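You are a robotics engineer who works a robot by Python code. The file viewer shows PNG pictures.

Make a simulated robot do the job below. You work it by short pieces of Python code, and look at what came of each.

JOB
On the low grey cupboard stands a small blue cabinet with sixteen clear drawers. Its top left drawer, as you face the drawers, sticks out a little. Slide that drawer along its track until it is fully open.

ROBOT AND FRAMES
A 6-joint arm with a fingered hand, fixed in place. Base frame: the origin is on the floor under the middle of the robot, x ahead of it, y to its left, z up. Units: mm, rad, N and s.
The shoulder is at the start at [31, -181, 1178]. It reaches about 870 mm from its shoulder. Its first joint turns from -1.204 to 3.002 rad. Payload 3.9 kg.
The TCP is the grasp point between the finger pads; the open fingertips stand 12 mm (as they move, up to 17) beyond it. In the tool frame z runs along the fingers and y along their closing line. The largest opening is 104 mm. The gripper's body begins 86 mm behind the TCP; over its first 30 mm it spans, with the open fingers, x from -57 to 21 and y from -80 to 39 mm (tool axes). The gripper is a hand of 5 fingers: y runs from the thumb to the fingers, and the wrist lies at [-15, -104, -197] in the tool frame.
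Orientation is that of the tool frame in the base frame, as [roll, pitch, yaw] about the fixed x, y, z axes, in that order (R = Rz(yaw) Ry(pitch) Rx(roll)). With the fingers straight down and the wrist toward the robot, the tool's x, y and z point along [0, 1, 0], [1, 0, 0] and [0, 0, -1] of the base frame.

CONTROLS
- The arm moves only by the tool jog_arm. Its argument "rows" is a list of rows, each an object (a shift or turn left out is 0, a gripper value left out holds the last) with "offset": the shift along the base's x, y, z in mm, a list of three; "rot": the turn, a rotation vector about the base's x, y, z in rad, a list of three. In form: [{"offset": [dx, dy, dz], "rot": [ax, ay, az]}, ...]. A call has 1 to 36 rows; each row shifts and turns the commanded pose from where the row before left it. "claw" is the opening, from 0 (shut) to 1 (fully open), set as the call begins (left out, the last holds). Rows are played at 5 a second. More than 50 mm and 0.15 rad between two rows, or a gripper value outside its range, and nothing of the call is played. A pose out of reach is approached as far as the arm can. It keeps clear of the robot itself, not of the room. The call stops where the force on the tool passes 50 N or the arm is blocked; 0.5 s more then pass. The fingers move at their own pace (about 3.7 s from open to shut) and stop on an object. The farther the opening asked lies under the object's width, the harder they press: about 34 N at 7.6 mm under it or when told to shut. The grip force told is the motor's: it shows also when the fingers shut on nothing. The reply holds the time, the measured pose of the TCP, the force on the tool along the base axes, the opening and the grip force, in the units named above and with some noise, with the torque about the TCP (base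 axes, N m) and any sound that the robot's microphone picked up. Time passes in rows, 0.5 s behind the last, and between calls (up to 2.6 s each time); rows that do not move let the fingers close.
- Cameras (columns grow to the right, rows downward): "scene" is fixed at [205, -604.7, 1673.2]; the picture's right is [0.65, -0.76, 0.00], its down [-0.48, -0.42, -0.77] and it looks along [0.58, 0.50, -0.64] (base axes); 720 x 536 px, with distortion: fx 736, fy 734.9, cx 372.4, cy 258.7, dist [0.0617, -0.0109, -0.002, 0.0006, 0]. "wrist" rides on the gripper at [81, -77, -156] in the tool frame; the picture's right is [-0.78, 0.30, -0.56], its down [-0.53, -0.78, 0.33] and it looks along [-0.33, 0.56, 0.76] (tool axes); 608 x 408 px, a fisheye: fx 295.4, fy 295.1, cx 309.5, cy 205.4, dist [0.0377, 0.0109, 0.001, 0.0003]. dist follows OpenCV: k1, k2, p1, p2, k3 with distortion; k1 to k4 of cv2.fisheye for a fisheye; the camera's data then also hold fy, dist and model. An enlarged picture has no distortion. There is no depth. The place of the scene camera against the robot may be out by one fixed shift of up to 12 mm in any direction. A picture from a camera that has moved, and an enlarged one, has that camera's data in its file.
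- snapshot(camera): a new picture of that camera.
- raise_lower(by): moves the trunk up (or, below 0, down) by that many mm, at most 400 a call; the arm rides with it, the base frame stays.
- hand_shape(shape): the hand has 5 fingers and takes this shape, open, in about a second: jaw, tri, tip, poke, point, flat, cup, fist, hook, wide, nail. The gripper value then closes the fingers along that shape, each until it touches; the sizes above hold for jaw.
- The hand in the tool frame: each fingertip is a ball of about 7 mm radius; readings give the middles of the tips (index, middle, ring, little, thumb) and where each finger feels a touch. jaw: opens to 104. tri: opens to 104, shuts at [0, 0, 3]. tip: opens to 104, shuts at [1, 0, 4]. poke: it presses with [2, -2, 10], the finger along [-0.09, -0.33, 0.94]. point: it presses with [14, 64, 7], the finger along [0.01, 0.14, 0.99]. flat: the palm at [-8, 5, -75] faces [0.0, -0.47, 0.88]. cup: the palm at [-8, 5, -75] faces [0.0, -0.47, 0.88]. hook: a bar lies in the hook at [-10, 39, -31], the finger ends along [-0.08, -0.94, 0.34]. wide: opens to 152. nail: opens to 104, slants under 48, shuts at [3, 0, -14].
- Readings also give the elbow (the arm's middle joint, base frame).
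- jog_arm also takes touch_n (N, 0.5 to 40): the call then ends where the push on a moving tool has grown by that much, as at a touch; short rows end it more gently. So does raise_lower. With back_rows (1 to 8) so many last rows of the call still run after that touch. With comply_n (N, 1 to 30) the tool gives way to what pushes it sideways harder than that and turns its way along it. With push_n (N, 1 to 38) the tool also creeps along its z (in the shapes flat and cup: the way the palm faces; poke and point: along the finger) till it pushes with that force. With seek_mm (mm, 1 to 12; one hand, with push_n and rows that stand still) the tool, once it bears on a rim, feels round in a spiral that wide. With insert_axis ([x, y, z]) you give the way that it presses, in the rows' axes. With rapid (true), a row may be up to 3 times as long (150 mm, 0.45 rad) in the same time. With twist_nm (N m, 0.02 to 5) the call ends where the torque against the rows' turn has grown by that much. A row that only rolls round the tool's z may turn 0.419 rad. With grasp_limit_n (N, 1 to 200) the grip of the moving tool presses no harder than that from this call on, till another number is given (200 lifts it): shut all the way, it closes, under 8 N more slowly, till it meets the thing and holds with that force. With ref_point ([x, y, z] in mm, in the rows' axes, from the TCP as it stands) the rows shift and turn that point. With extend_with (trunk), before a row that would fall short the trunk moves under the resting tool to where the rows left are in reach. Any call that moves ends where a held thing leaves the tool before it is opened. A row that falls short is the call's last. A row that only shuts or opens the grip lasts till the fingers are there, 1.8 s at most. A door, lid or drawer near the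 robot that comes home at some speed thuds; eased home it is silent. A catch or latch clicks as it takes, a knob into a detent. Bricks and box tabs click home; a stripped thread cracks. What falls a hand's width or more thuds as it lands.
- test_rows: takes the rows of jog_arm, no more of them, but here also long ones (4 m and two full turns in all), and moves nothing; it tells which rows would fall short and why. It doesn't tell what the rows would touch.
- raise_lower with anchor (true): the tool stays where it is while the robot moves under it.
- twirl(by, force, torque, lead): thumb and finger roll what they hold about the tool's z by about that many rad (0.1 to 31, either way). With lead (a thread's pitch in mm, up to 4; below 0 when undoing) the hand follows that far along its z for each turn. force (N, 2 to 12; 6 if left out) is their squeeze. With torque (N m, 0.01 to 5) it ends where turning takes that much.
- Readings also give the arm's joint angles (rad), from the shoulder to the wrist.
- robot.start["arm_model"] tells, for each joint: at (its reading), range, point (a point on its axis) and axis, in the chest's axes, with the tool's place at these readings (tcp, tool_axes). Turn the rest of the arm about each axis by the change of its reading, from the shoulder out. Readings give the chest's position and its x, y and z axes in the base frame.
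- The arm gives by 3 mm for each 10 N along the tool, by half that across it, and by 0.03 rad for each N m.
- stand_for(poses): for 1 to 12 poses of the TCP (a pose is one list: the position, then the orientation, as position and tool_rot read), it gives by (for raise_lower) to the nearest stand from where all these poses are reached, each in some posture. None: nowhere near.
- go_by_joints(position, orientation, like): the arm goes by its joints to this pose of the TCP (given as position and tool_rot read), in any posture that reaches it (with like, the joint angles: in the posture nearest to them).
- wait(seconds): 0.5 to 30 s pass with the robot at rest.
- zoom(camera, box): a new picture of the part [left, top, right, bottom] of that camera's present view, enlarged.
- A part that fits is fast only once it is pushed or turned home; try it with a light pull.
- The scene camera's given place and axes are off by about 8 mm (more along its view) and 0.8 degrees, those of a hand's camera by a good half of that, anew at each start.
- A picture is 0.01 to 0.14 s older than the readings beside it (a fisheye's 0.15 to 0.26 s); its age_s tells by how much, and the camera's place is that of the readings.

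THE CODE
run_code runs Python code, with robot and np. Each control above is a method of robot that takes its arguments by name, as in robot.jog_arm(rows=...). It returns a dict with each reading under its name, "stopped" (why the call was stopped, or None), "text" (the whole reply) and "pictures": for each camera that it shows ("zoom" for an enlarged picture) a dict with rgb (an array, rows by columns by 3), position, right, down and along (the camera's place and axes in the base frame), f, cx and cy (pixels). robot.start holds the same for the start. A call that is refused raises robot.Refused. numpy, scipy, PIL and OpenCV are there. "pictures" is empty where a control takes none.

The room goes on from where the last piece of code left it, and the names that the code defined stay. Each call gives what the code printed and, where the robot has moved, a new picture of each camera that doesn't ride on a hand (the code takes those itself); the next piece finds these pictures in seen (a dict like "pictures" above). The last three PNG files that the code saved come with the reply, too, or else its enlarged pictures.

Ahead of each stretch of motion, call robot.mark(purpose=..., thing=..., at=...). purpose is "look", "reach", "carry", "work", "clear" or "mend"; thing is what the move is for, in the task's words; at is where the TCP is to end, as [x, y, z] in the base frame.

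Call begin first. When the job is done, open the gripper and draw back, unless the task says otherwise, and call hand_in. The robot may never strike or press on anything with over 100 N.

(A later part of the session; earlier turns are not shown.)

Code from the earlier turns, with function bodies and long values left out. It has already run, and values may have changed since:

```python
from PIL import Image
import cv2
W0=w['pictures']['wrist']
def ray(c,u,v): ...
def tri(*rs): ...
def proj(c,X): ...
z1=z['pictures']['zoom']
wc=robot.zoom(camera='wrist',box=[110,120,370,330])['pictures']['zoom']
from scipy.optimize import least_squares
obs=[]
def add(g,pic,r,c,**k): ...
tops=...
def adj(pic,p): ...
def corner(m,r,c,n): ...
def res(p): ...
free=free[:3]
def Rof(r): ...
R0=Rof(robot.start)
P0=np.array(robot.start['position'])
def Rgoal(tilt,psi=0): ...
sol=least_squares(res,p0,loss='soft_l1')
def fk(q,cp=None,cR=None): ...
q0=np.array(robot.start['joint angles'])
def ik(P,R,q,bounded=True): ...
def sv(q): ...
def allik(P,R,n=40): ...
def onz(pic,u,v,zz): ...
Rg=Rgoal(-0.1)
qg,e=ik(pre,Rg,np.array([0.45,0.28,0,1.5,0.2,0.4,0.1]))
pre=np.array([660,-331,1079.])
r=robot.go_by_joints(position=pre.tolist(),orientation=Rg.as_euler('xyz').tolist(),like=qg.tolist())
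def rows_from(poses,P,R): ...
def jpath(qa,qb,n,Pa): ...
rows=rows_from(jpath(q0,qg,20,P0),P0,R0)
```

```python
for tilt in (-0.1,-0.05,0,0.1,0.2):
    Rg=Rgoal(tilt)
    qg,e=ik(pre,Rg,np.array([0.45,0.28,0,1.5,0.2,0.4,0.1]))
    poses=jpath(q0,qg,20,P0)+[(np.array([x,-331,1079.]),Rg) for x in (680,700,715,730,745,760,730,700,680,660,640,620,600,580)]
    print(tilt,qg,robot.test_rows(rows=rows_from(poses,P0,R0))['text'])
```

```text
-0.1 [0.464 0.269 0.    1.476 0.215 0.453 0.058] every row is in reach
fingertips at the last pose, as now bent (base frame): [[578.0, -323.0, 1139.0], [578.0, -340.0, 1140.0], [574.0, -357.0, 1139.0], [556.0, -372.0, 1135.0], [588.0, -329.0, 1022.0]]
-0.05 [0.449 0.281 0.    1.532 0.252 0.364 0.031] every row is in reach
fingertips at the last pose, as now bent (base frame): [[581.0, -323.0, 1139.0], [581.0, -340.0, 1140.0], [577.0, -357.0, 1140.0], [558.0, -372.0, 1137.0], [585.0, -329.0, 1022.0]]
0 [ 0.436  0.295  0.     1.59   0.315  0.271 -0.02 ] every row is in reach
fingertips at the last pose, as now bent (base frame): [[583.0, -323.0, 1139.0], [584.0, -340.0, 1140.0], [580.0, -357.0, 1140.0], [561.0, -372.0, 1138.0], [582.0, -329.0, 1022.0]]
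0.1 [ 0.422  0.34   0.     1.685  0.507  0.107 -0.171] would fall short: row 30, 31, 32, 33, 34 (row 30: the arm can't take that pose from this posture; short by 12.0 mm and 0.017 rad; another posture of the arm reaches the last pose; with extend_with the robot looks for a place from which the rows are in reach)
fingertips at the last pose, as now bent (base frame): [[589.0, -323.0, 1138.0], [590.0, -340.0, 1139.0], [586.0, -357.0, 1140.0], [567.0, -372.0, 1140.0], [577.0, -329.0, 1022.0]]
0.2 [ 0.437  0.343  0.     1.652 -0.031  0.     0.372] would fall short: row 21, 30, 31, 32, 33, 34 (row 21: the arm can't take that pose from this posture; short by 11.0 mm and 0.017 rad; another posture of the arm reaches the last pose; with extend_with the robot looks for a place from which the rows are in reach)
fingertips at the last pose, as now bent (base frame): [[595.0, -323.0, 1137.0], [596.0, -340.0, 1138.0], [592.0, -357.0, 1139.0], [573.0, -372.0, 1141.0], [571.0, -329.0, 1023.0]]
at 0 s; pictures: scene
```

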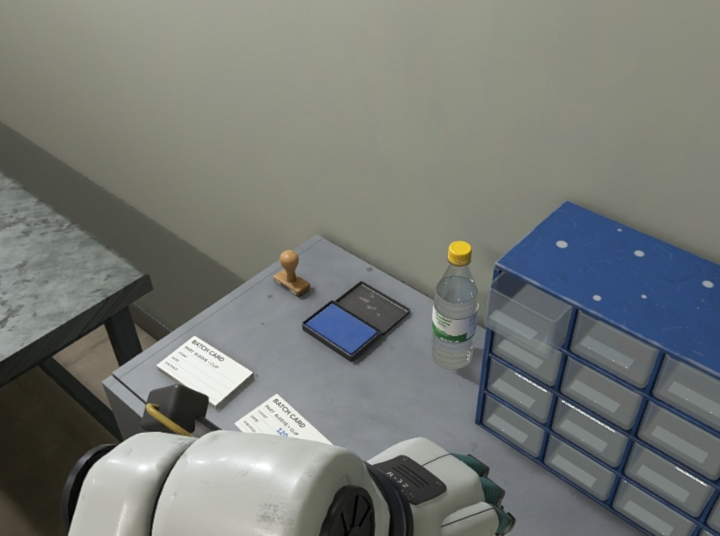

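```python
Rg=Rgoal(-0.08)
qg,e=ik(pre,Rg,np.array([0.45,0.28,0,1.5,0.2,0.4,0.1]))
rows=rows_from(jpath(q0,qg,22,P0),P0,R0)
print(max(np.linalg.norm(x['offset']) for x in rows),max(np.linalg.norm(x['rot']) for x in rows))
t=robot.test_rows(rows=rows)['text'];print(t)
assert t.startswith('every row')
robot.mark(purpose='reach',thing='top left drawer',at=[736,-331,1079])
r=robot.jog_arm(rows=rows,claw=0.16)
print(r['text'])
W1=robot.snapshot(camera='wrist')['pictures']['wrist']
Image.fromarray(W1['rgb']).save('w2.png')
print({k:v for k,v in W1.items() if k!='rgb'})
print([proj(W1,corner(sol.x,0,0,n)) for n in('FL','FR','BL','BR')])
```

```text
29.500581806154695 0.10294174786905576
every row is in reach
fingertips at the last pose, as now bent (base frame): [[659.0, -323.0, 1139.0], [660.0, -340.0, 1140.0], [656.0, -357.0, 1140.0], [637.0, -372.0, 1136.0], [667.0, -329.0, 1022.0]]
t: 5.7
position: [661.1, -328.4, 1081.3]
tool_rot: [1.494, -0.001, 1.568]
ft_force: [0.7, -0.8, 0.2]
ft_torque: [-0.02, 0.0, 0.0]
grip_width: 16.0
gripper_force: 0.1
shape: jaw
fingertips: [[6.1, 14.7, 3.8], [-10.5, 14.6, 3.8], [-27.8, 15.9, 0.3], [-43.4, 17.9, -11.2], [0.1, -14.9, 2.7]]
joint angles: [0.457, 0.264, 0.0, 1.524, 0.236, 0.393, 0.026]
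elbow: [176.9, -266.8, 894.4]
joints allow a turn about the tool's z of: [0.175, -3.491]
trunk travel left (down, up): [-284.0, 173.0]
chest position: [-6.6, -3.7, 1179.5]
chest axes: [[0.9967, 0.0002, -0.081], [0.0, 1.0, 0.0027], [0.081, -0.0027, 0.9967]]
{'position': array([ 511.5, -246.7,  991.2]), 'right': array([-0.58 , -0.775,  0.252]), 'down': array([ 0.39 , -0.536, -0.749]), 'along': array([ 0.715, -0.335,  0.613]), 'f': 295.4, 'cx': 309.5, 'cy': 205.4, 'fy': 295.1, 'dist': array([0.038, 0.011, 0.001, 0.   ]), 'model': 'fisheye', 'age_s': 0.248}
[array([239.201, 271.424]), array([292.486, 299.93 ]), array([232.557, 274.976]), array([283.852, 302.144])]
at 6 s; pictures: scene, w2.png
```

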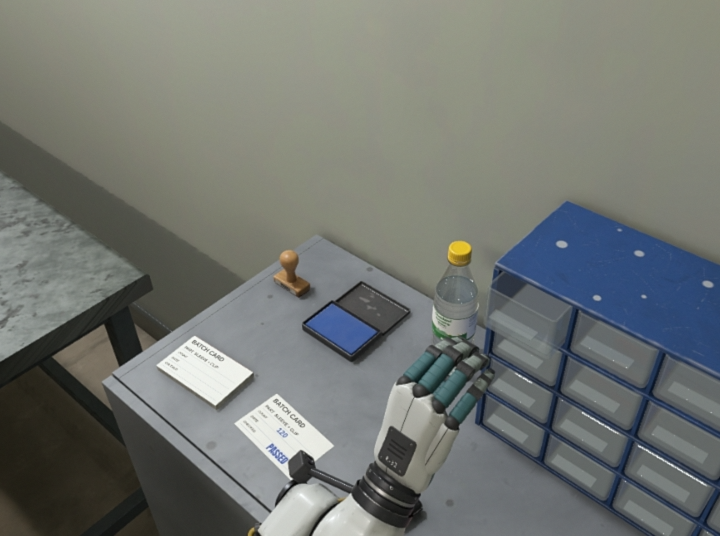

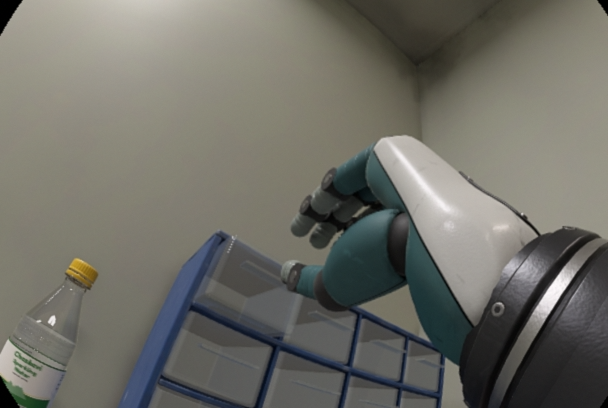

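```python
r1=r
v1=robot.zoom(camera='wrist',box=[200,210,340,350])['pictures']['zoom']
Image.fromarray(v1['rgb']).resize((1216,1216),Image.LANCZOS).save('v1.png')
v2=robot.zoom(camera='wrist',box=[140,280,360,408])['pictures']['zoom']
Image.fromarray(v2['rgb']).resize((1216,1216),Image.LANCZOS).save('v2.png')
s1=robot.zoom(camera='scene',box=[410,270,570,400])['pictures']['zoom']
Image.fromarray(s1['rgb']).save('s1.png')
print(v1['rgb'].shape,v2['rgb'].shape)
tips=[np.array(r['position'])+Rof(r).apply(t) for t in r['fingertips']]
print([proj(v1,t)*2 for t in tips])
print([proj(v1,corner(sol.x,0,0,n))*2 for n in('FL','FR','BL','BR')])
print([proj(adj(s1,sol.x[10:16]),t) for t in tips])
```

```text
(608, 608, 3) (608, 608, 3)
[array([918.216, 207.611]), array([1061.984,  300.699]), array([1231.88 ,  371.823]), array([1445.957,  409.433]), array([871.744, 547.217])]
[array([396.879, 488.167]), array([819.342, 714.212]), array([341.064, 519.192]), array([750.343, 733.918])]
[array([243.629, 322.63 ]), array([297.366, 354.966]), array([346.715, 394.798]), array([373.047, 451.539]), array([257.626, 408.691])]
at 6 s; pictures: v1.png, v2.png, s1.png
```

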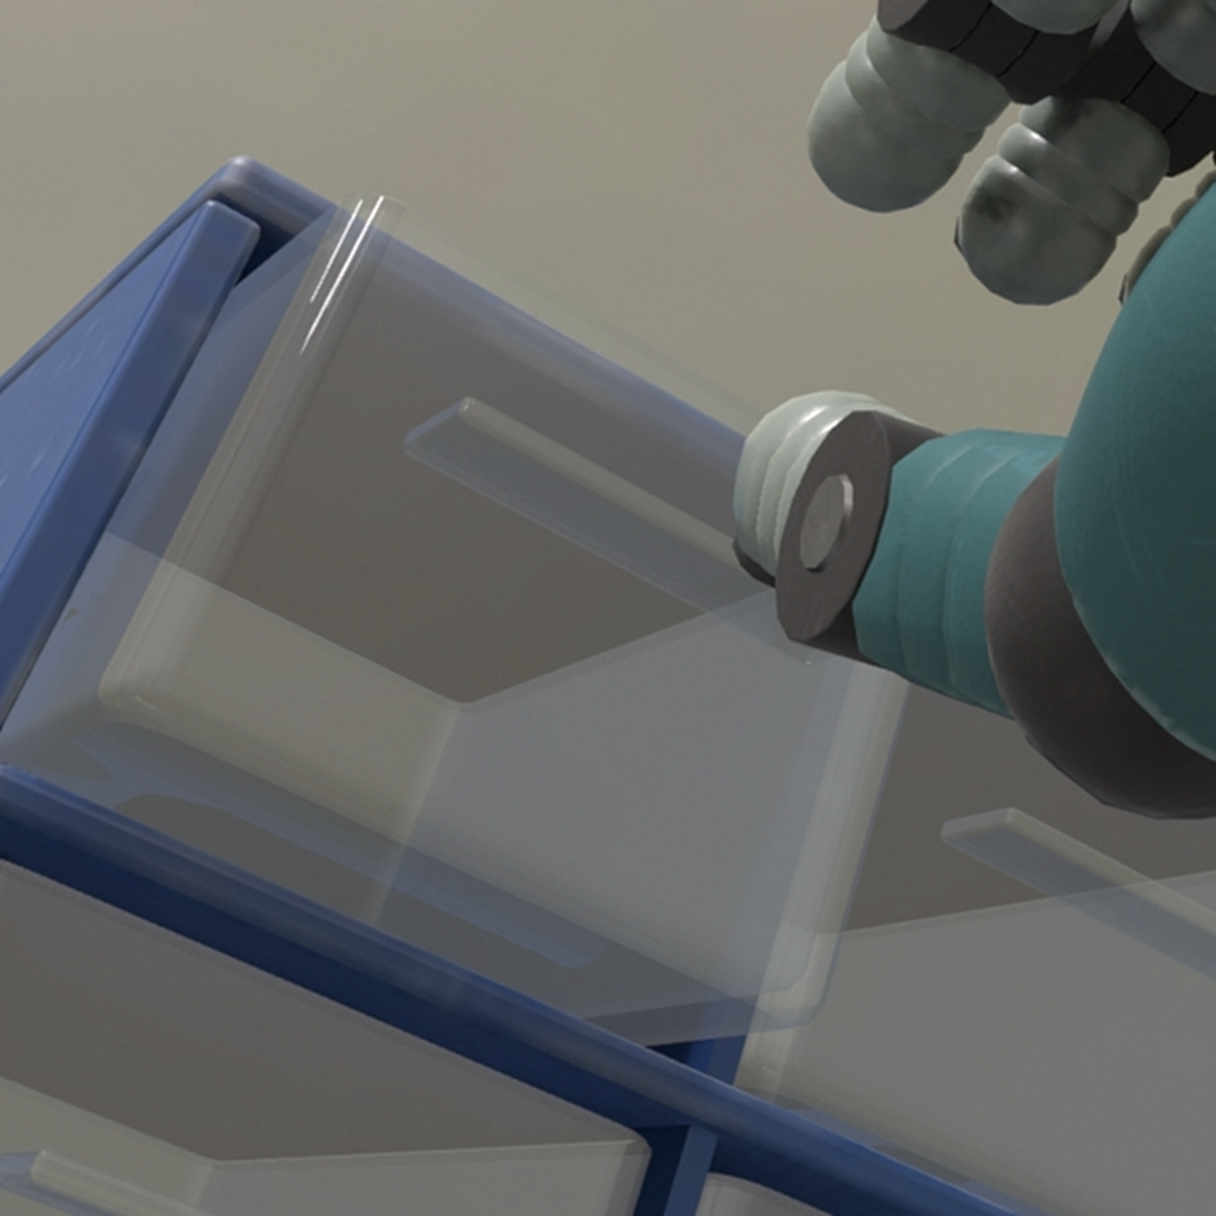

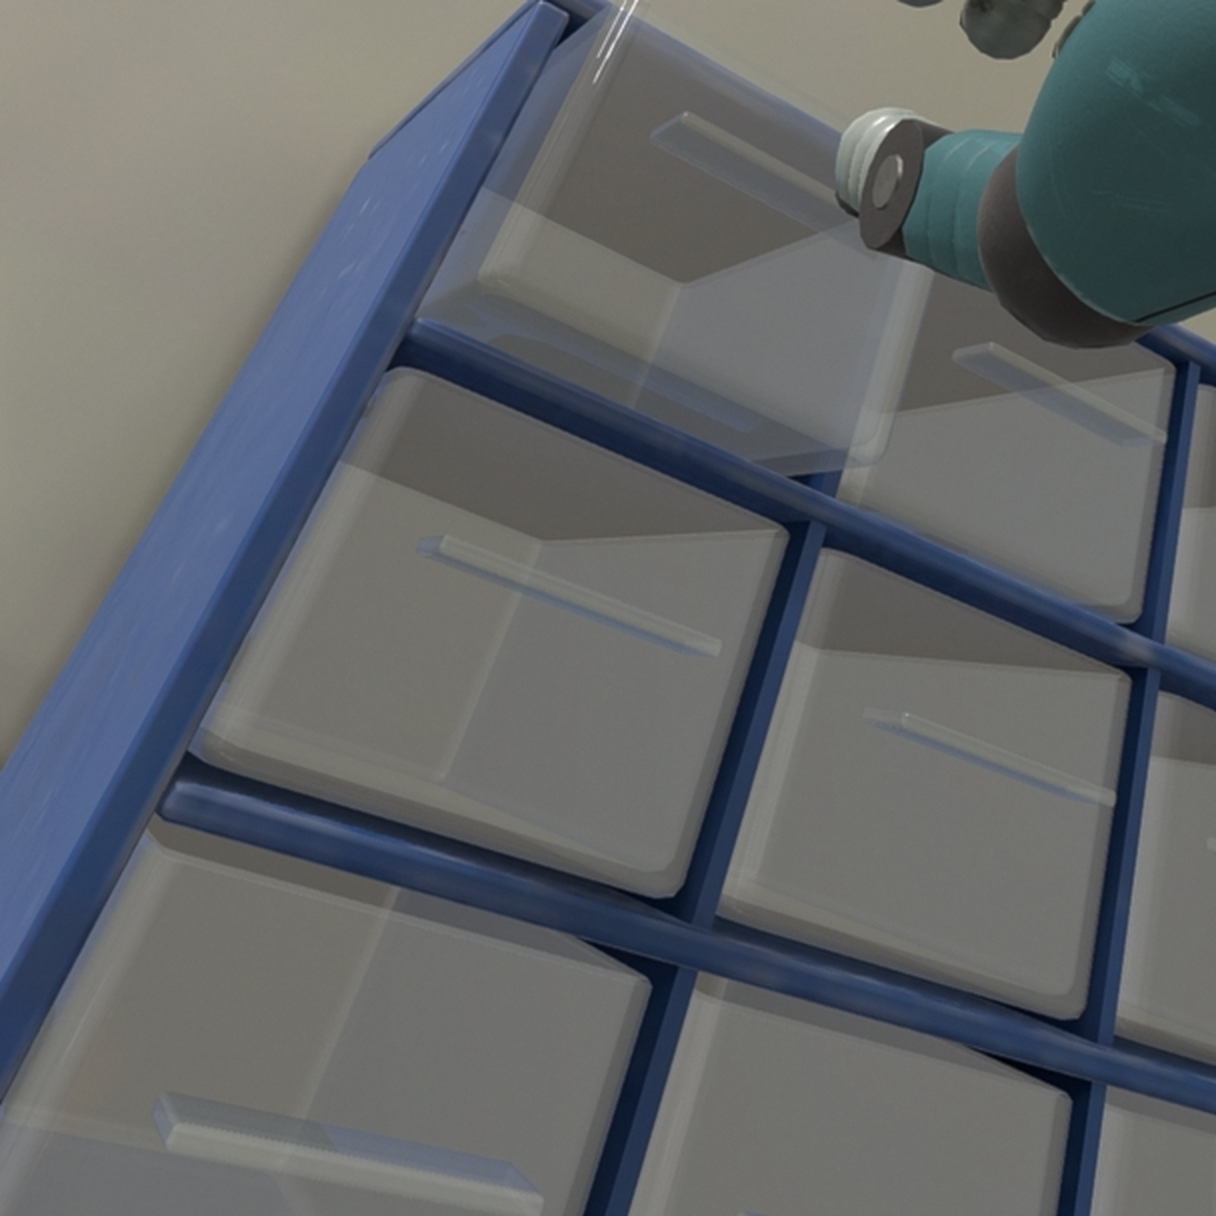

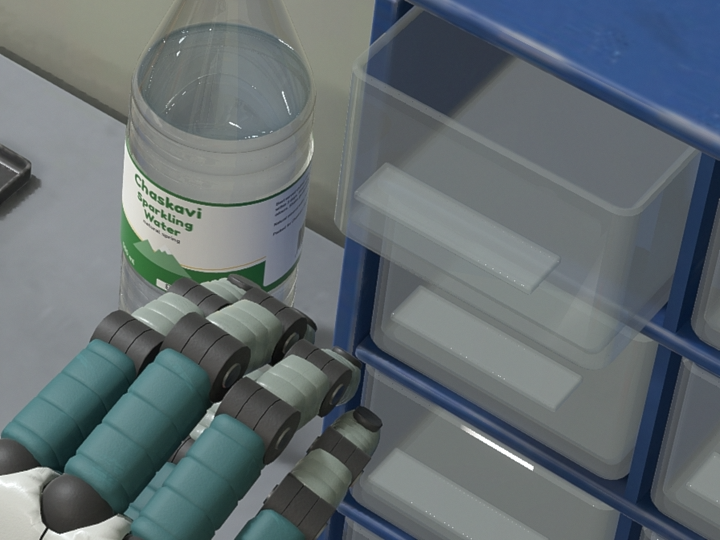

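```python
obs2=[(g,pic,r_,c,n+'T',uv) for g,pic,r_,c,n,uv in obs]
def add2(g,pic,r_,c,**k):
    for n,uv in k.items(): obs2.append((g,pic,r_,c,n,(np.array(uv)+.5)/2-.5))
add2('w1',v1,0,0,FLT=(467,397),FLB=(459,422),BLT=(409,432),BLB=(403,451),BRB=(809,664))
add2('w1',v1,0,1,FLT=(1012,807),FLB=(1007,830),BLT=(945,822),BLB=(941,840))
add2('w1',v2,1,0,FLT=(444,536),FLB=(438,555),FRT=(722,642),FRB=(717,657))
add2('w1',v2,1,1,FLT=(905,714),FLB=(901,729),FRT=(1115,793),FRB=(1113,807))
add2('w1',v2,0,1,FRT=(1166,432),FRB=(1164,445))
add2('w1',v2,2,0,FLT=(174,1123),FLB=(166,1146),BLT=(160,1094),FRT=(543,1194),BRT=(510,1163))
tipobs=[('w1',v1,tips[0],np.array([884,138])/2,3),('w1',v1,tips[1],np.array([1036,230])/2,3)]
def adjw(pic,p,n):
    C=np.array([pic['right'],pic['down'],pic['along']]).T
    return adj(pic,np.r_[C@p[:3]+n[:3],C@p[3:]+n[3:]])
groups=['w','w1']
def cam(p,g,pic):
    if g=='s': return adj(pic,p[10:16])
    i=groups.index(g);return adjw(pic,p[16:22],p[42+6*i:48+6*i])
def cor2(p,r_,c,n): return corner(p,r_,c,n)-np.array([0,0,p[41] if n[2]=='B' else 0])
def res2(p):
    out=[]
    for g,pic,r_,c,n,uv in obs2: out+=list((proj(cam(p,g,pic),cor2(p,r_,c,n))-uv)/1.2)
    q=p[22:]
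    for i,(a,b) in enumerate(tops):
        X=[q[2*i],q[2*i+1],p[9]]
        out+=list((proj(cam(p,'s',a[0]),X)-a[1:])/1.2)+list((proj(cam(p,'w',b[0]),X)-b[1:])/1.2)
    q=q[10:]
    for i,(a,b) in enumerate(free):
        X=q[3*i:3*i+3]
        out+=list((proj(cam(p,'s',a[0]),X)-a[1:])/2)+list((proj(cam(p,'w',b[0]),X)-b[1:])/2)
    for g,pic,X,uv,s in tipobs: out+=list((proj(cam(p,g,pic),X)-uv)/s)
    out+=list(p[10:13]/8)+list(p[13:16]/0.012)+list(p[16:19]/4.5)+list(p[19:22]/0.007)
    for i in range(len(groups)): out+=list(p[42+6*i:45+6*i]/.5)+list(p[45+6*i:48+6*i]/.002)
    return np.array(out)
p1=np.r_[sol.x,3,np.zeros(12)]
for use in (0,1):
    tipobs=[('w1',v1,tips[0],np.array([884,138])/2,3),('w1',v1,tips[1],np.array([1036,230])/2,3)] if use else []
    s2=least_squares(res2,p1,loss='soft_l1',x_scale='jac');p=s2.x
    sd=np.sqrt(np.diag(np.linalg.inv(s2.jac.T@s2.jac)))
    print(p[:10],p[41],'\n',sd[:10],'\n',p[10:22],'\n',p[32:41],p[42:]); print(np.sqrt(np.mean(s2.fun**2)),np.abs(s2.fun).max())
    print('ledge',[cor2(p,0,0,n) for n in('FLT','FRT','BLB','BRB')])
    print([proj(cam(p,'w1',v1),t)*2 for t in tips]);print([proj(cam(p,'s',s1),t) for t in tips])
```

```text
[ 757.406 -339.424 1084.718   -0.002   96.865   72.983   54.767   14.816   29.7   1121.162] 2.4553699030477296 
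 [1.663 4.422 1.47  0.003 0.742 0.588 0.427 0.17  0.369 1.312] 
 [ 2.007  1.706  1.247 -0.001  0.021  0.002 -0.111  3.763 -3.556 -0.001  0.001  0.006] 
 [ 856.135 -183.414 1034.155  931.832 -287.682 1119.824  773.483 -286.007  819.961] [-0.019  0.083  0.023  0.    -0.     0.     0.011 -0.09  -0.028  0.001  0.    -0.   ]
0.6224745078485209 2.23827491152188
ledge [array([ 727.757, -311.985, 1084.718]), array([ 727.655, -366.752, 1084.718]), array([ 742.573, -312.013, 1082.263]), array([ 742.471, -366.78 , 1082.263])]
[array([918.804, 155.416]), array([1060.653,  247.183]), array([1228.099,  316.817]), array([1438.59 ,  351.796]), array([875.491, 484.791])]
[array([251.069, 316.927]), array([304.881, 349.053]), array([354.376, 388.624]), array([380.992, 445.048]), array([264.841, 403.047])]
[ 757.265 -342.763 1084.837   -0.002   96.787   72.925   54.723   14.804   29.679 1121.254] 2.4541568253441444 
 [0.808 0.629 0.615 0.003 0.418 0.396 0.253 0.14  0.286 0.854] 
 [ 2.269 -1.31   0.896 -0.001  0.021  0.002  2.476  5.434 -2.266 -0.001  0.001  0.006] 
 [ 855.981 -186.857 1034.28   931.578 -291.069 1119.909  773.377 -289.375  820.233] [-0.014  0.099  0.022  0.    -0.     0.     0.004 -0.137 -0.025  0.001  0.    -0.   ]
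0.6231098697381988 2.24501700552698
ledge [array([ 727.641, -315.343, 1084.837]), array([ 727.532, -370.065, 1084.837]), array([ 742.445, -315.372, 1082.383]), array([ 742.335, -370.095, 1082.383])]
[array([888.528, 137.723]), array([1032.07 ,  230.547]), array([1201.069,  300.922]), array([1412.562,  335.943]), array([842.427, 467.97 ])]
[array([240.48 , 310.785]), array([294.102, 342.792]), array([343.367, 382.203]), array([369.73 , 438.407]), array([254.457, 396.907])]
at 6 s; pictures: none, as the robot has not moved
```

```python
goal=np.array([730,-335,1083.8])
d=goal-np.array(r1['position'])
n=12
s=np.linspace(0,1,n+1); sx=(1-np.cos(np.pi*s))/2; syz=(1-np.cos(np.pi*np.clip(s/0.7,0,1)))/2
rows=[{'offset':[d[0]*(sx[i+1]-sx[i]),d[1]*(syz[i+1]-syz[i]),d[2]*(syz[i+1]-syz[i])]} for i in range(n)]
t=robot.test_rows(rows=rows)['text'];print(t)
assert t.startswith('every row')
robot.mark(purpose='reach',thing='top left drawer',at=goal.tolist())
r2=robot.jog_arm(rows=rows,touch_n=5)
print(r2['text'])
v3=robot.zoom(camera='wrist',box=[225,180,365,320])['pictures']['zoom']
im=cv2.resize(v3['rgb'],(1216,1216),interpolation=cv2.INTER_CUBIC)
for nm in('FLT','FRT','BLT','BRT','FLB','BLB'):
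    u=proj(cam(p,'w1',v3),cor2(p,0,0,nm))*2+.5;print(nm,u);cv2.circle(im,tuple(int(round(a)) for a in u),3,(255,0,0),-1)
Image.fromarray(im).save('v3.png')
s3=robot.zoom(camera='scene',box=[460,260,600,370])['pictures']['zoom']
Image.fromarray(s3['rgb']).save('s3.png')
```

```text
every row is in reach
fingertips at the last pose, as now bent (base frame): [[732.0, -329.0, 1098.0], [732.0, -346.0, 1098.0], [728.0, -362.0, 1099.0], [716.0, -378.0, 1100.0], [734.0, -335.0, 1068.0]]
t: 9.2
position: [729.1, -336.8, 1082.4]
tool_rot: [1.495, 0.0, 1.568]
ft_force: [-0.1, 0.4, 1.0]
ft_torque: [0.01, 0.0, -0.04]
grip_width: 16.0
gripper_force: 0.0
shape: jaw
fingertips: [[6.1, 14.7, 3.8], [-10.5, 14.6, 3.8], [-27.8, 15.9, 0.3], [-43.4, 17.9, -11.2], [0.1, -14.9, 2.7]]
joint angles: [0.707, 0.216, 0.0, 1.115, 0.042, 0.552, 0.176]
elbow: [244.8, -254.4, 934.3]
joints allow a turn about the tool's z of: [0.349, -3.316]
trunk travel left (down, up): [-284.0, 173.0]
chest position: [-7.4, -3.9, 1180.7]
chest axes: [[0.9967, 0.0002, -0.0816], [0.0, 1.0, 0.0026], [0.0816, -0.0026, 0.9967]]
FLT [523.258 434.792]
FRT [1050.034  758.231]
BLT [429.526 494.742]
BRT [938.151 796.852]
FLB [513.524 460.975]
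BLB [419.599 519.951]
at 9 s; pictures: scene, v3.png, s3.png
```

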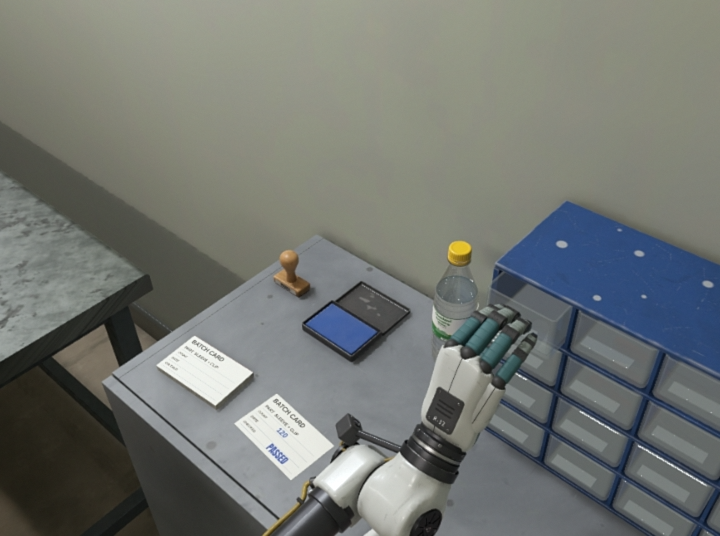

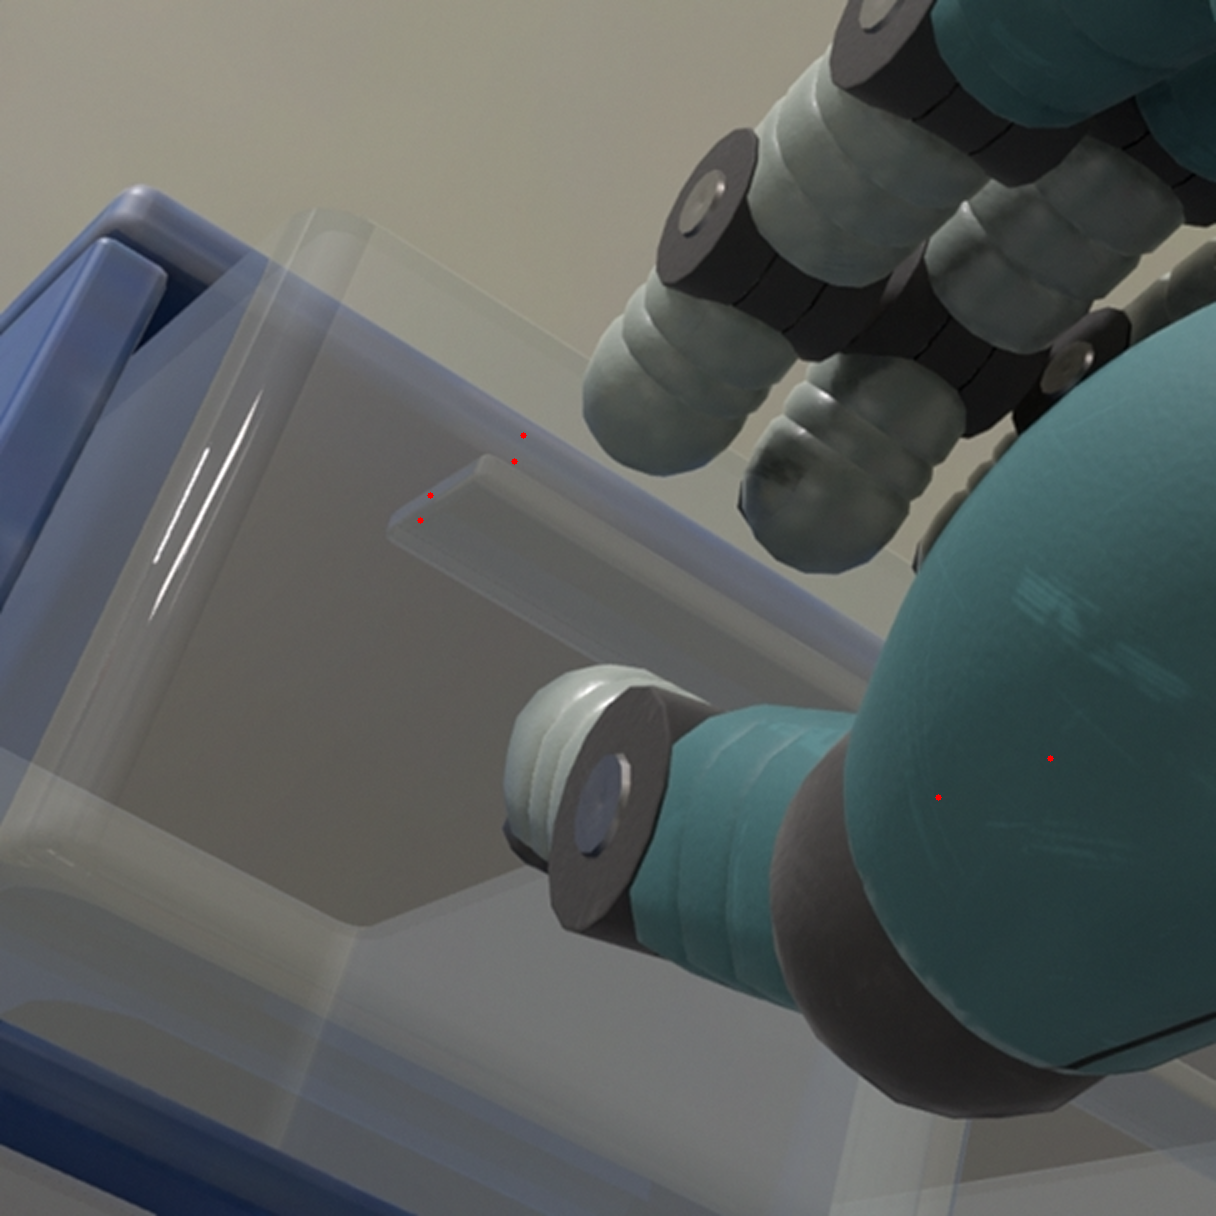

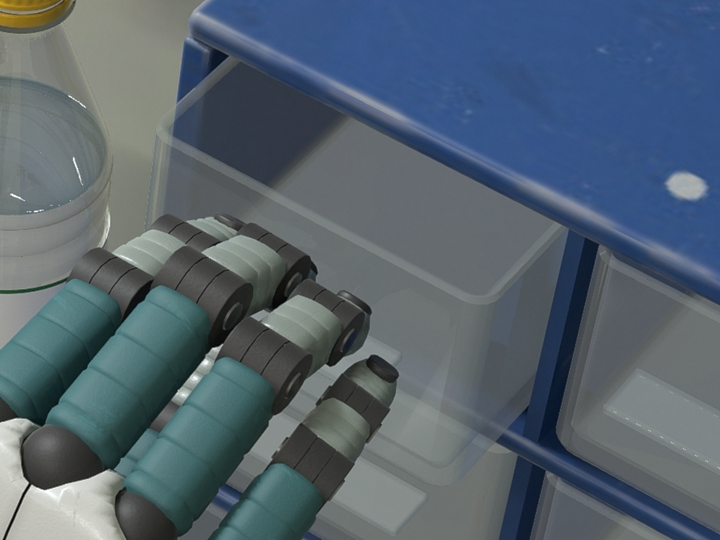

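```python
print({k:v for k,v in v3.items() if k!='rgb'})
for rr,pic in((r1,v1),(r2,v3),(robot.start,W0)):
    print(Rof(rr).inv().apply(pic['position']-np.array(rr['position'])),Rof(rr).inv().apply(pic['along']),Rof(rr).inv().apply(pic['right']))
add2('w2',v3,0,0,FLT=(487,453),FLB=(477,480),BLT=(393,515),BLB=(386,537))
groups=['w','w1','w2']
tips2=[np.array(r2['position'])+Rof(r2).apply(t) for t in r2['fingertips']]
for use in (0,1):
    tipobs=[('w1',v1,tips[0],np.array([884,138])/2,4),('w1',v1,tips[1],np.array([1036,230])/2,4),('w2',v3,tips2[0],np.array([663,398])/2,4),('w2',v3,tips2[1],np.array([822,495])/2,4)] if use else []
    s3_=least_squares(res2,np.r_[s2.x,np.zeros(6)],loss='soft_l1',x_scale='jac');p=s3_.x
    sd=np.sqrt(np.diag(np.linalg.inv(s3_.jac.T@s3_.jac)))
    print(p[:10],p[41],'\n',sd[:10],'\n',p[10:22],'\n',p[32:41],p[42:]); print(np.sqrt(np.mean(s3_.fun**2)),np.abs(s3_.fun).max())
    print('ledge',[cor2(p,0,0,n) for n in('FLT','FRT','BLB','BRB')])
    print([proj(cam(p,'w2',v3),t)*2 for t in tips2]);print([proj(cam(p,'s',s3),t) for t in tips2])
    print([proj(cam(p,'w2',v3),cor2(p,0,0,n))*2 for n in('FLT','FLB','BLT','BLB')])
```

```text
{'position': array([ 581. , -252.9,  994.3]), 'right': array([-0.58 , -0.775,  0.251]), 'down': array([ 0.39 , -0.535, -0.75 ]), 'along': array([ 0.716, -0.336,  0.612]), 'f': 1201.1, 'cx': 369.0, 'cy': 106.6, 'age_s': 0.249}
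[  81.191  -78.421 -156.305] [-0.333  0.557  0.761] [-0.776  0.297 -0.556]
[  83.486  -76.615 -154.579] [-0.334  0.556  0.761] [-0.777  0.294 -0.557]
[  83.082  -78.275 -155.305] [-0.337  0.555  0.76 ] [-0.776  0.294 -0.559]
[ 759.731 -338.666 1083.205   -0.002   97.67    73.618   55.23    14.953   29.984 1119.952] 2.4226442341289856 
 [1.592 4.503 1.535 0.003 0.731 0.577 0.42  0.168 0.367 1.381] 
 [-0.11   0.272  4.736 -0.001  0.022  0.003 -0.624  4.214 -5.06  -0.001  0.001  0.007] 
 [ 859.141 -181.419 1032.28   935.497 -286.516 1118.625  775.852 -284.844  816.289] [-0.013  0.035  0.025  0.    -0.     0.     0.445  0.415 -0.54   0.001  0.002  0.001 -0.414 -0.505  0.43   0.    -0.002 -0.001]
0.6391912396981269 2.246896536084838
ledge [array([ 729.794, -311.   , 1083.205]), array([ 729.7  , -366.23 , 1083.205]), array([ 744.747, -311.025, 1080.782]), array([ 744.652, -366.256, 1080.782])]
[array([717.014, 440.495]), array([866.908, 536.827]), array([1044.019,  609.788]), array([1267.242,  646.523]), array([673.792, 791.754])]
[array([243.565, 269.08 ]), array([306.322, 303.631]), array([365.009, 345.841]), array([398.964, 406.052]), array([254.917, 369.489])]
[array([486.609, 453.338]), array([476.832, 479.068]), array([394.419, 512.555]), array([384.477, 537.324])]
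[ 759.478 -343.964 1083.237   -0.003   97.654   73.673   55.226   14.952   29.948 1119.835] 2.4294289340215585 
 [0.979 0.768 0.795 0.002 0.463 0.409 0.274 0.142 0.302 0.931] 
 [-0.052 -4.241  5.035 -0.001  0.022  0.002  3.564  6.569 -3.543 -0.003  0.001  0.006] 
 [ 859.175 -186.771 1032.056  935.476 -291.943 1118.355  775.734 -290.1    815.965] [-0.052  0.053  0.031  0.    -0.     0.     0.376  0.377 -0.401  0.     0.003  0.001 -0.376 -0.642  0.415  0.001 -0.002 -0.001]
0.6852634888553129 2.6388567070165063
ledge [array([ 729.602, -316.274, 1083.237]), array([ 729.459, -371.5  , 1083.237]), array([ 744.554, -316.312, 1080.808]), array([ 744.411, -371.538, 1080.808])]
[array([666.125, 409.536]), array([818.556, 507.29 ]), array([997.893, 581.225]), array([1222.258,  617.908]), array([618.381, 761.407])]
[array([224.319, 257.978]), array([286.72 , 292.273]), array([344.993, 334.166]), array([378.531, 393.975]), array([236.065, 358.224])]
[array([486.537, 453.012]), array([476.743, 478.824]), array([394.603, 512.09 ]), array([384.645, 536.934])]
at 9 s; pictures: none, as the robot has not moved
```

```python
robot.mark(purpose='reach',thing='top left drawer',at=[732.5,-335,1082.2])
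rows=[{'offset':[1.3,0,-0.8]},{'offset':[1.2,0,-0.7]}]+[{'offset':[0,0,0]}]*5
r3=robot.jog_arm(rows=rows,claw=0.0,grasp_limit_n=22)
print(r3['text'])
v4=robot.zoom(camera='wrist',box=[225,180,365,320])['pictures']['zoom']
print(v4['position'])
Image.fromarray(cv2.resize(v4['rgb'],(1216,1216),interpolation=cv2.INTER_CUBIC)).save('v4.png')
s4=robot.zoom(camera='scene',box=[460,260,600,370])['pictures']['zoom']
Image.fromarray(s4['rgb']).save('s4.png')
```

```text
t: 10.8
position: [733.0, -335.1, 1082.8]
tool_rot: [1.492, 0.003, 1.566]
ft_force: [0.5, -0.8, 2.1]
mean force: [0.14, -0.08, 1.84]
ft_torque: [-0.11, -0.01, -0.02]
grip_width: 0.0
gripper_force: 22.1
shape: jaw
fingertips: [[6.8, 6.2, 4.0], [-10.2, 6.0, 4.7], [-26.1, 5.9, 0.8], [-43.0, 2.4, -12.0], [-0.8, -6.7, 0.9]]
touch: [[6.9, 2.4, 4.5], [-11.3, 2.3, 3.5], [-27.5, 2.0, -0.1], -, [-0.3, -1.4, 2.9]]
joint angles: [0.717, 0.215, 0.0, 1.094, 0.033, 0.564, 0.18]
elbow: [251.1, -251.7, 937.1]
joints allow a turn about the tool's z of: [0.349, -3.316]
trunk travel left (down, up): [-284.0, 173.0]
chest position: [-7.7, -3.9, 1180.7]
chest axes: [[0.9967, 0.0002, -0.0813], [0.0, 1.0, 0.0026], [0.0813, -0.0026, 0.9967]]
[ 583.6 -253.8  994.9]
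at 11 s; pictures: scene, v4.png, s4.png
```

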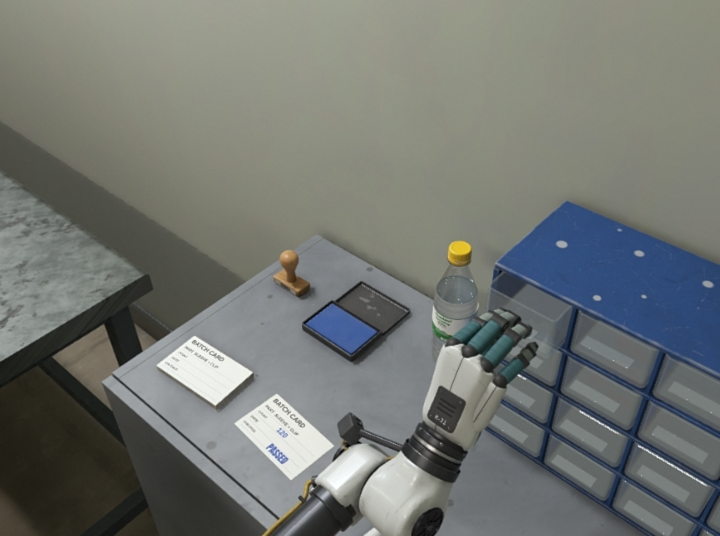

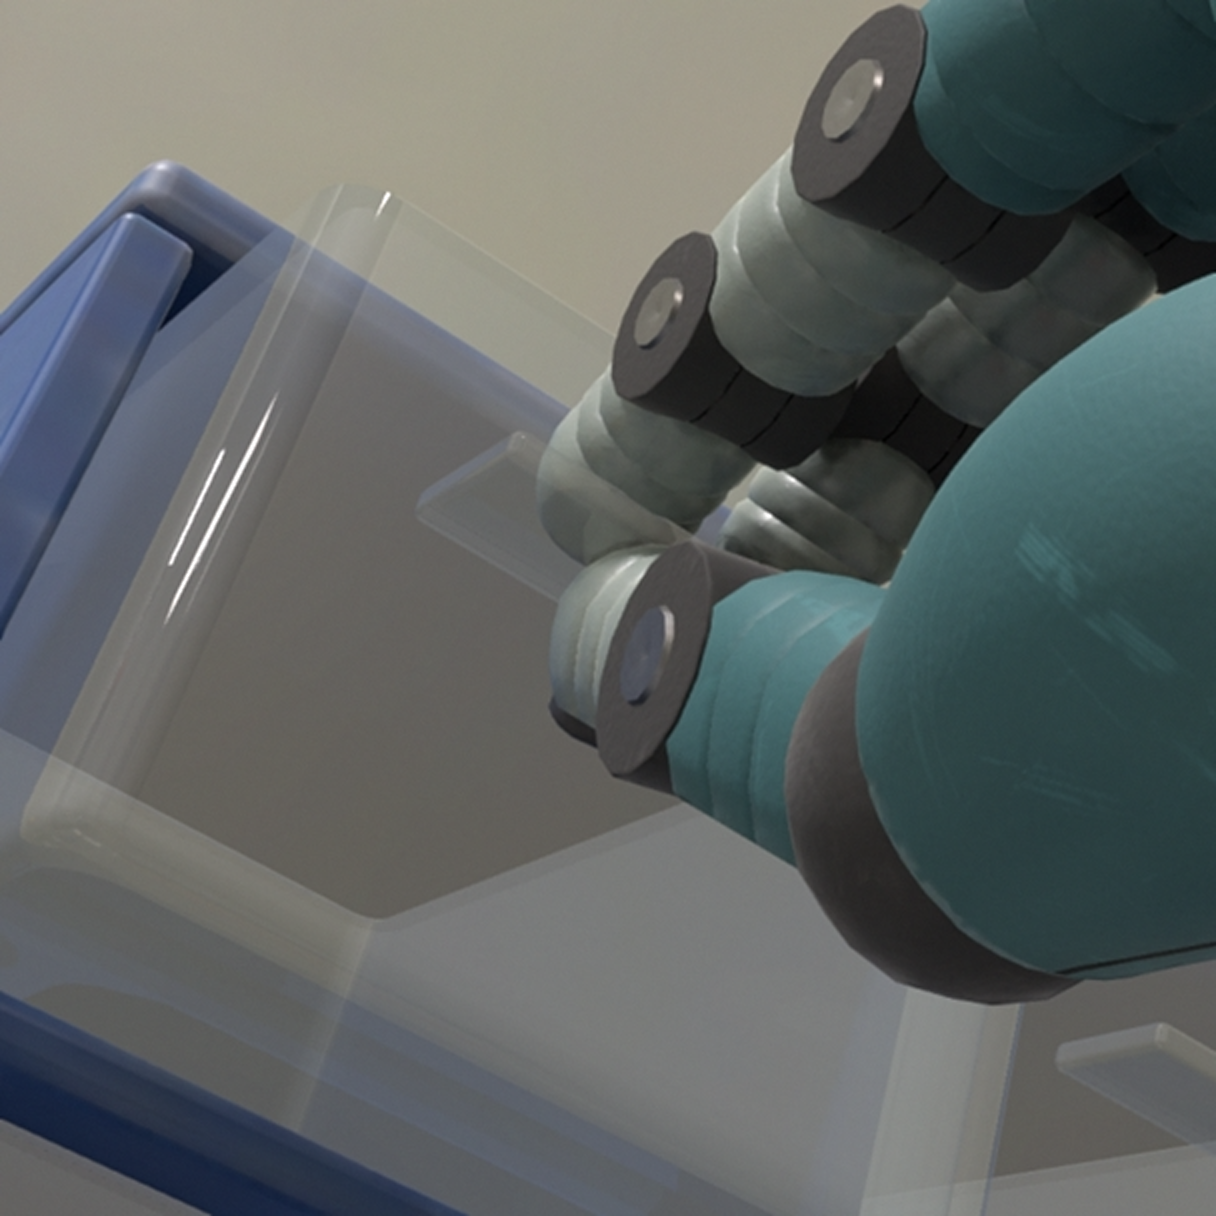

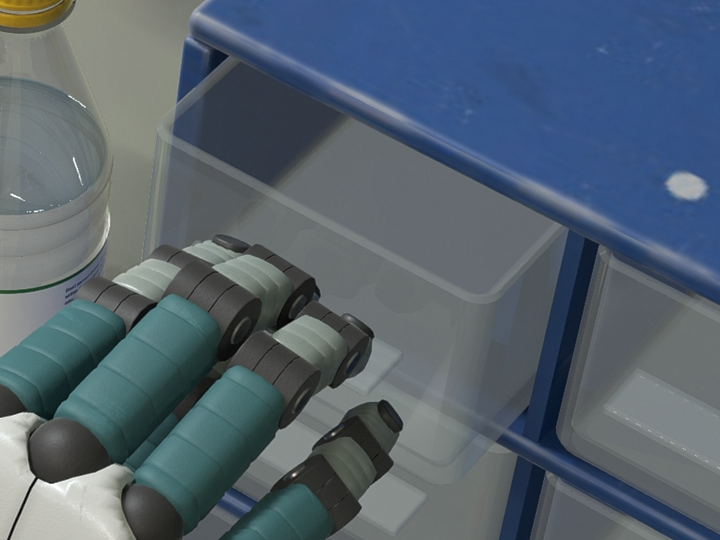

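```python
steps=[2,4]+[5]*10+[4,3]+[2.5]*4+[2]*13
print(sum(steps),len(steps))
rows=[{'offset':[-s_,s_*0.002,s_*0.003]} for s_ in steps]
t=robot.test_rows(rows=rows)['text'];print(t)
assert t.startswith('every row')
robot.mark(purpose='work',thing='top left drawer',at=[733-sum(steps),-335,1082.5])
r4=robot.jog_arm(rows=rows,touch_n=5)
print(r4['text'])
W5=robot.snapshot(camera='wrist')['pictures']['wrist']
v5=robot.zoom(camera='wrist',box=[170,180,370,380])['pictures']['zoom']
print(v5['position'])
Image.fromarray(cv2.resize(v5['rgb'],(1216,1216),interpolation=cv2.INTER_CUBIC)).save('v5.png')
s5=robot.zoom(camera='scene',box=[400,245,620,410])['pictures']['zoom']
Image.fromarray(s5['rgb']).save('s5.png')
```

```text
99.0 31
every row is in reach
fingertips at the last pose, as now bent (base frame): [[636.0, -328.0, 1088.0], [636.0, -346.0, 1088.0], [633.0, -362.0, 1088.0], [621.0, -378.0, 1083.0], [635.0, -335.0, 1076.0]]
t: 17.7
position: [636.7, -335.0, 1082.6]
tool_rot: [1.494, 0.003, 1.567]
ft_force: [3.8, 2.0, 2.9]
ft_torque: [-0.09, 0.0, 0.04]
grip_width: 0.0
gripper_force: 21.6
shape: jaw
fingertips: [[4.3, 4.7, 3.4], [-10.2, 6.0, 4.7], [-27.8, 6.4, 1.3], [-43.0, 2.4, -12.0], [-0.8, -6.7, 0.9]]
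touch: [[3.9, 0.9, 4.4], [-11.2, 0.8, 3.2], [-28.4, 2.0, -0.2], -, [-0.5, -2.1, 3.1]]
joint angles: [0.374, 0.318, 0.0, 1.656, 0.386, 0.351, -0.079]
elbow: [150.8, -285.4, 882.2]
joints allow a turn about the tool's z of: [0.0, -3.491]
trunk travel left (down, up): [-284.0, 173.0]
chest position: [-7.7, -3.5, 1180.7]
chest axes: [[0.9967, 0.0002, -0.0813], [0.0, 1.0, 0.0023], [0.0813, -0.0023, 0.9967]]
stopped in row 31: the force on the tool changed by as much as was asked; the commanded pose now lies on the row's line, as far along as the tool got
[ 487.7 -253.   994.8]
at 18 s; pictures: scene, v5.png, s5.png
```

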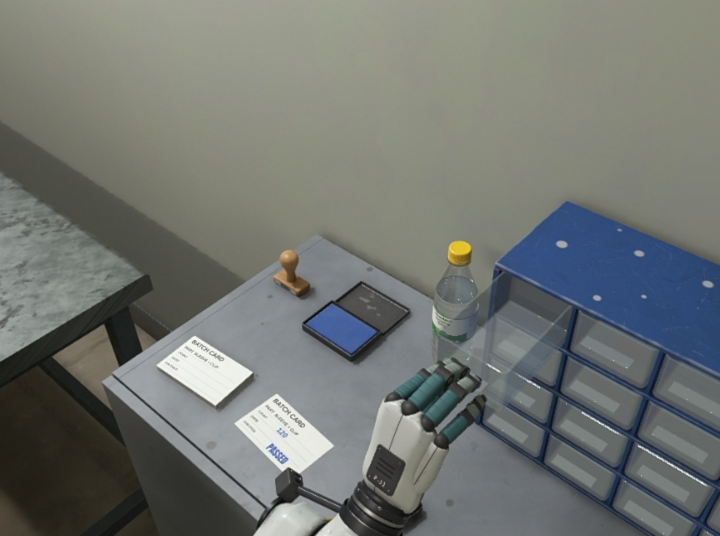

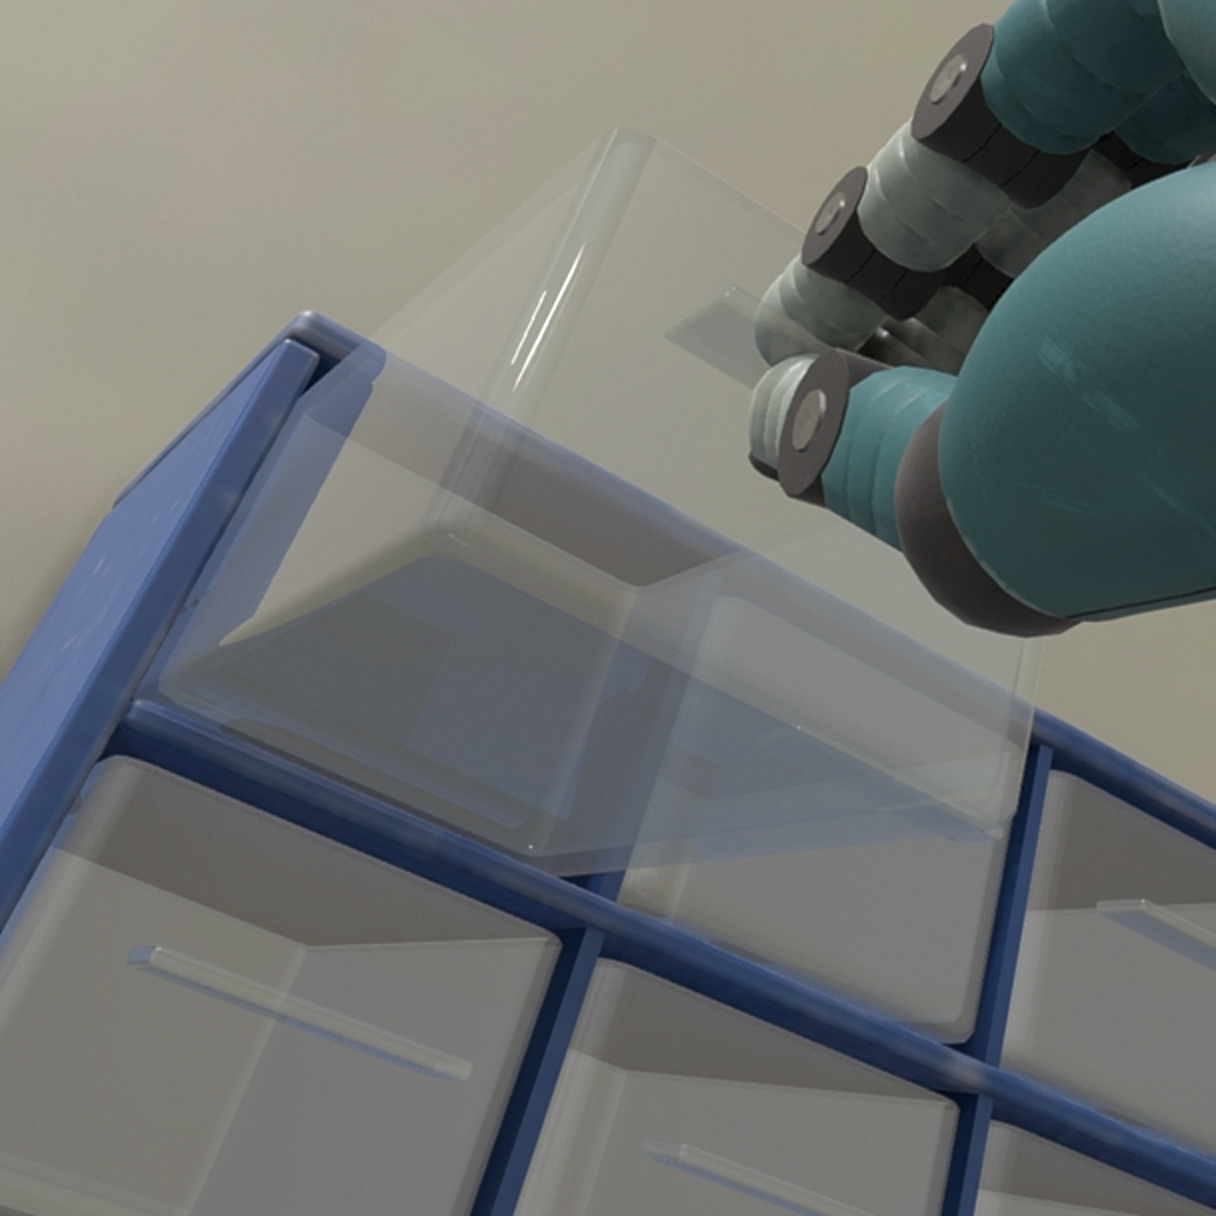

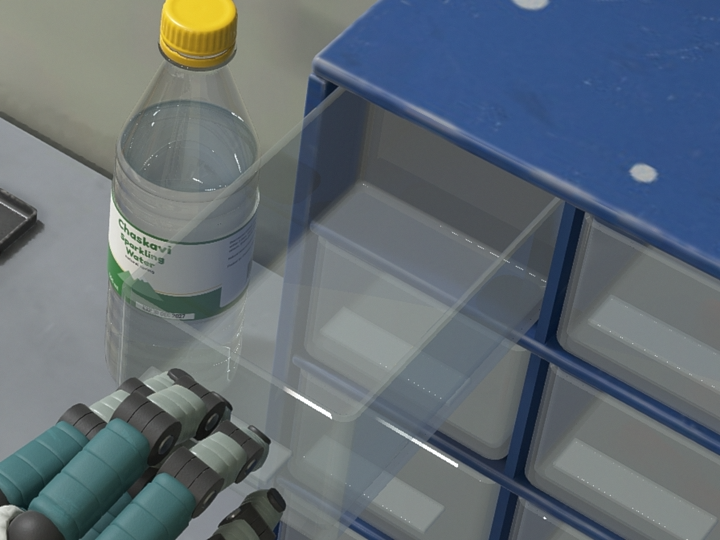

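```python
def onplane(c,u,v,ax,val):
    P,d=ray(c,u,v);return P+d*(val-P[ax])/d[ax]
cs=lambda pic:cam(p,'s',pic)
print('ledge BR now',onplane(cs(s5),291,451,2,p[2]),'before',cor2(p,0,0,'BRT'))
print('rim FR now',onplane(cs(s5),343,420,2,1109),'before',onplane(cs(s4),482,302,2,1109))
print('floor back L',onplane(cs(s5),365,184,2,1047),'floor back',onplane(cs(s5),490,252,2,1047))
c5=cam(p,'w2',v5)
print('ledge FLT by wrist',onplane(c5,731/2,285/2,1,-316.3), onplane(cam(p,'w2',v4),517/2,433/2,1,-316.3))
zz=robot.zoom(camera='scene',box=[460,230,620,400])['pictures']['zoom']
def shift(a,b,box):
    x0,y0,x1,y1=box;g=lambda im:cv2.cvtColor(im[y0:y1,x0:x1],cv2.COLOR_RGB2GRAY).astype(np.float32)
    return cv2.phaseCorrelate(g(a),g(b),cv2.createHanningWindow((x1-x0,y1-y0),cv2.CV_32F))
print(shift(z1['rgb'],zz['rgb'],(380,0,480,100)),shift(z1['rgb'],zz['rgb'],(620,30,720,130)))
Image.fromarray(zz['rgb']).save('zz.png')
```

```text
ledge BR now [ 649.501 -370.088 1083.237] before [ 744.411 -371.538 1083.237]
rim FR now [ 650.608 -385.656 1109.   ] before [ 746.119 -386.696 1109.   ]
floor back L [ 801.148 -304.16  1047.   ] floor back [ 800.306 -358.173 1047.   ]
ledge FLT by wrist [ 629.494 -316.3   1082.185] [ 725.307 -316.3   1082.71 ]
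((-0.014992062929323424, -0.038580883843636116), 1.096277014350891) ((0.007602292044197156, -0.012854655415473815), 1.0798976036071777)
at 18 s; pictures: zz.png
```

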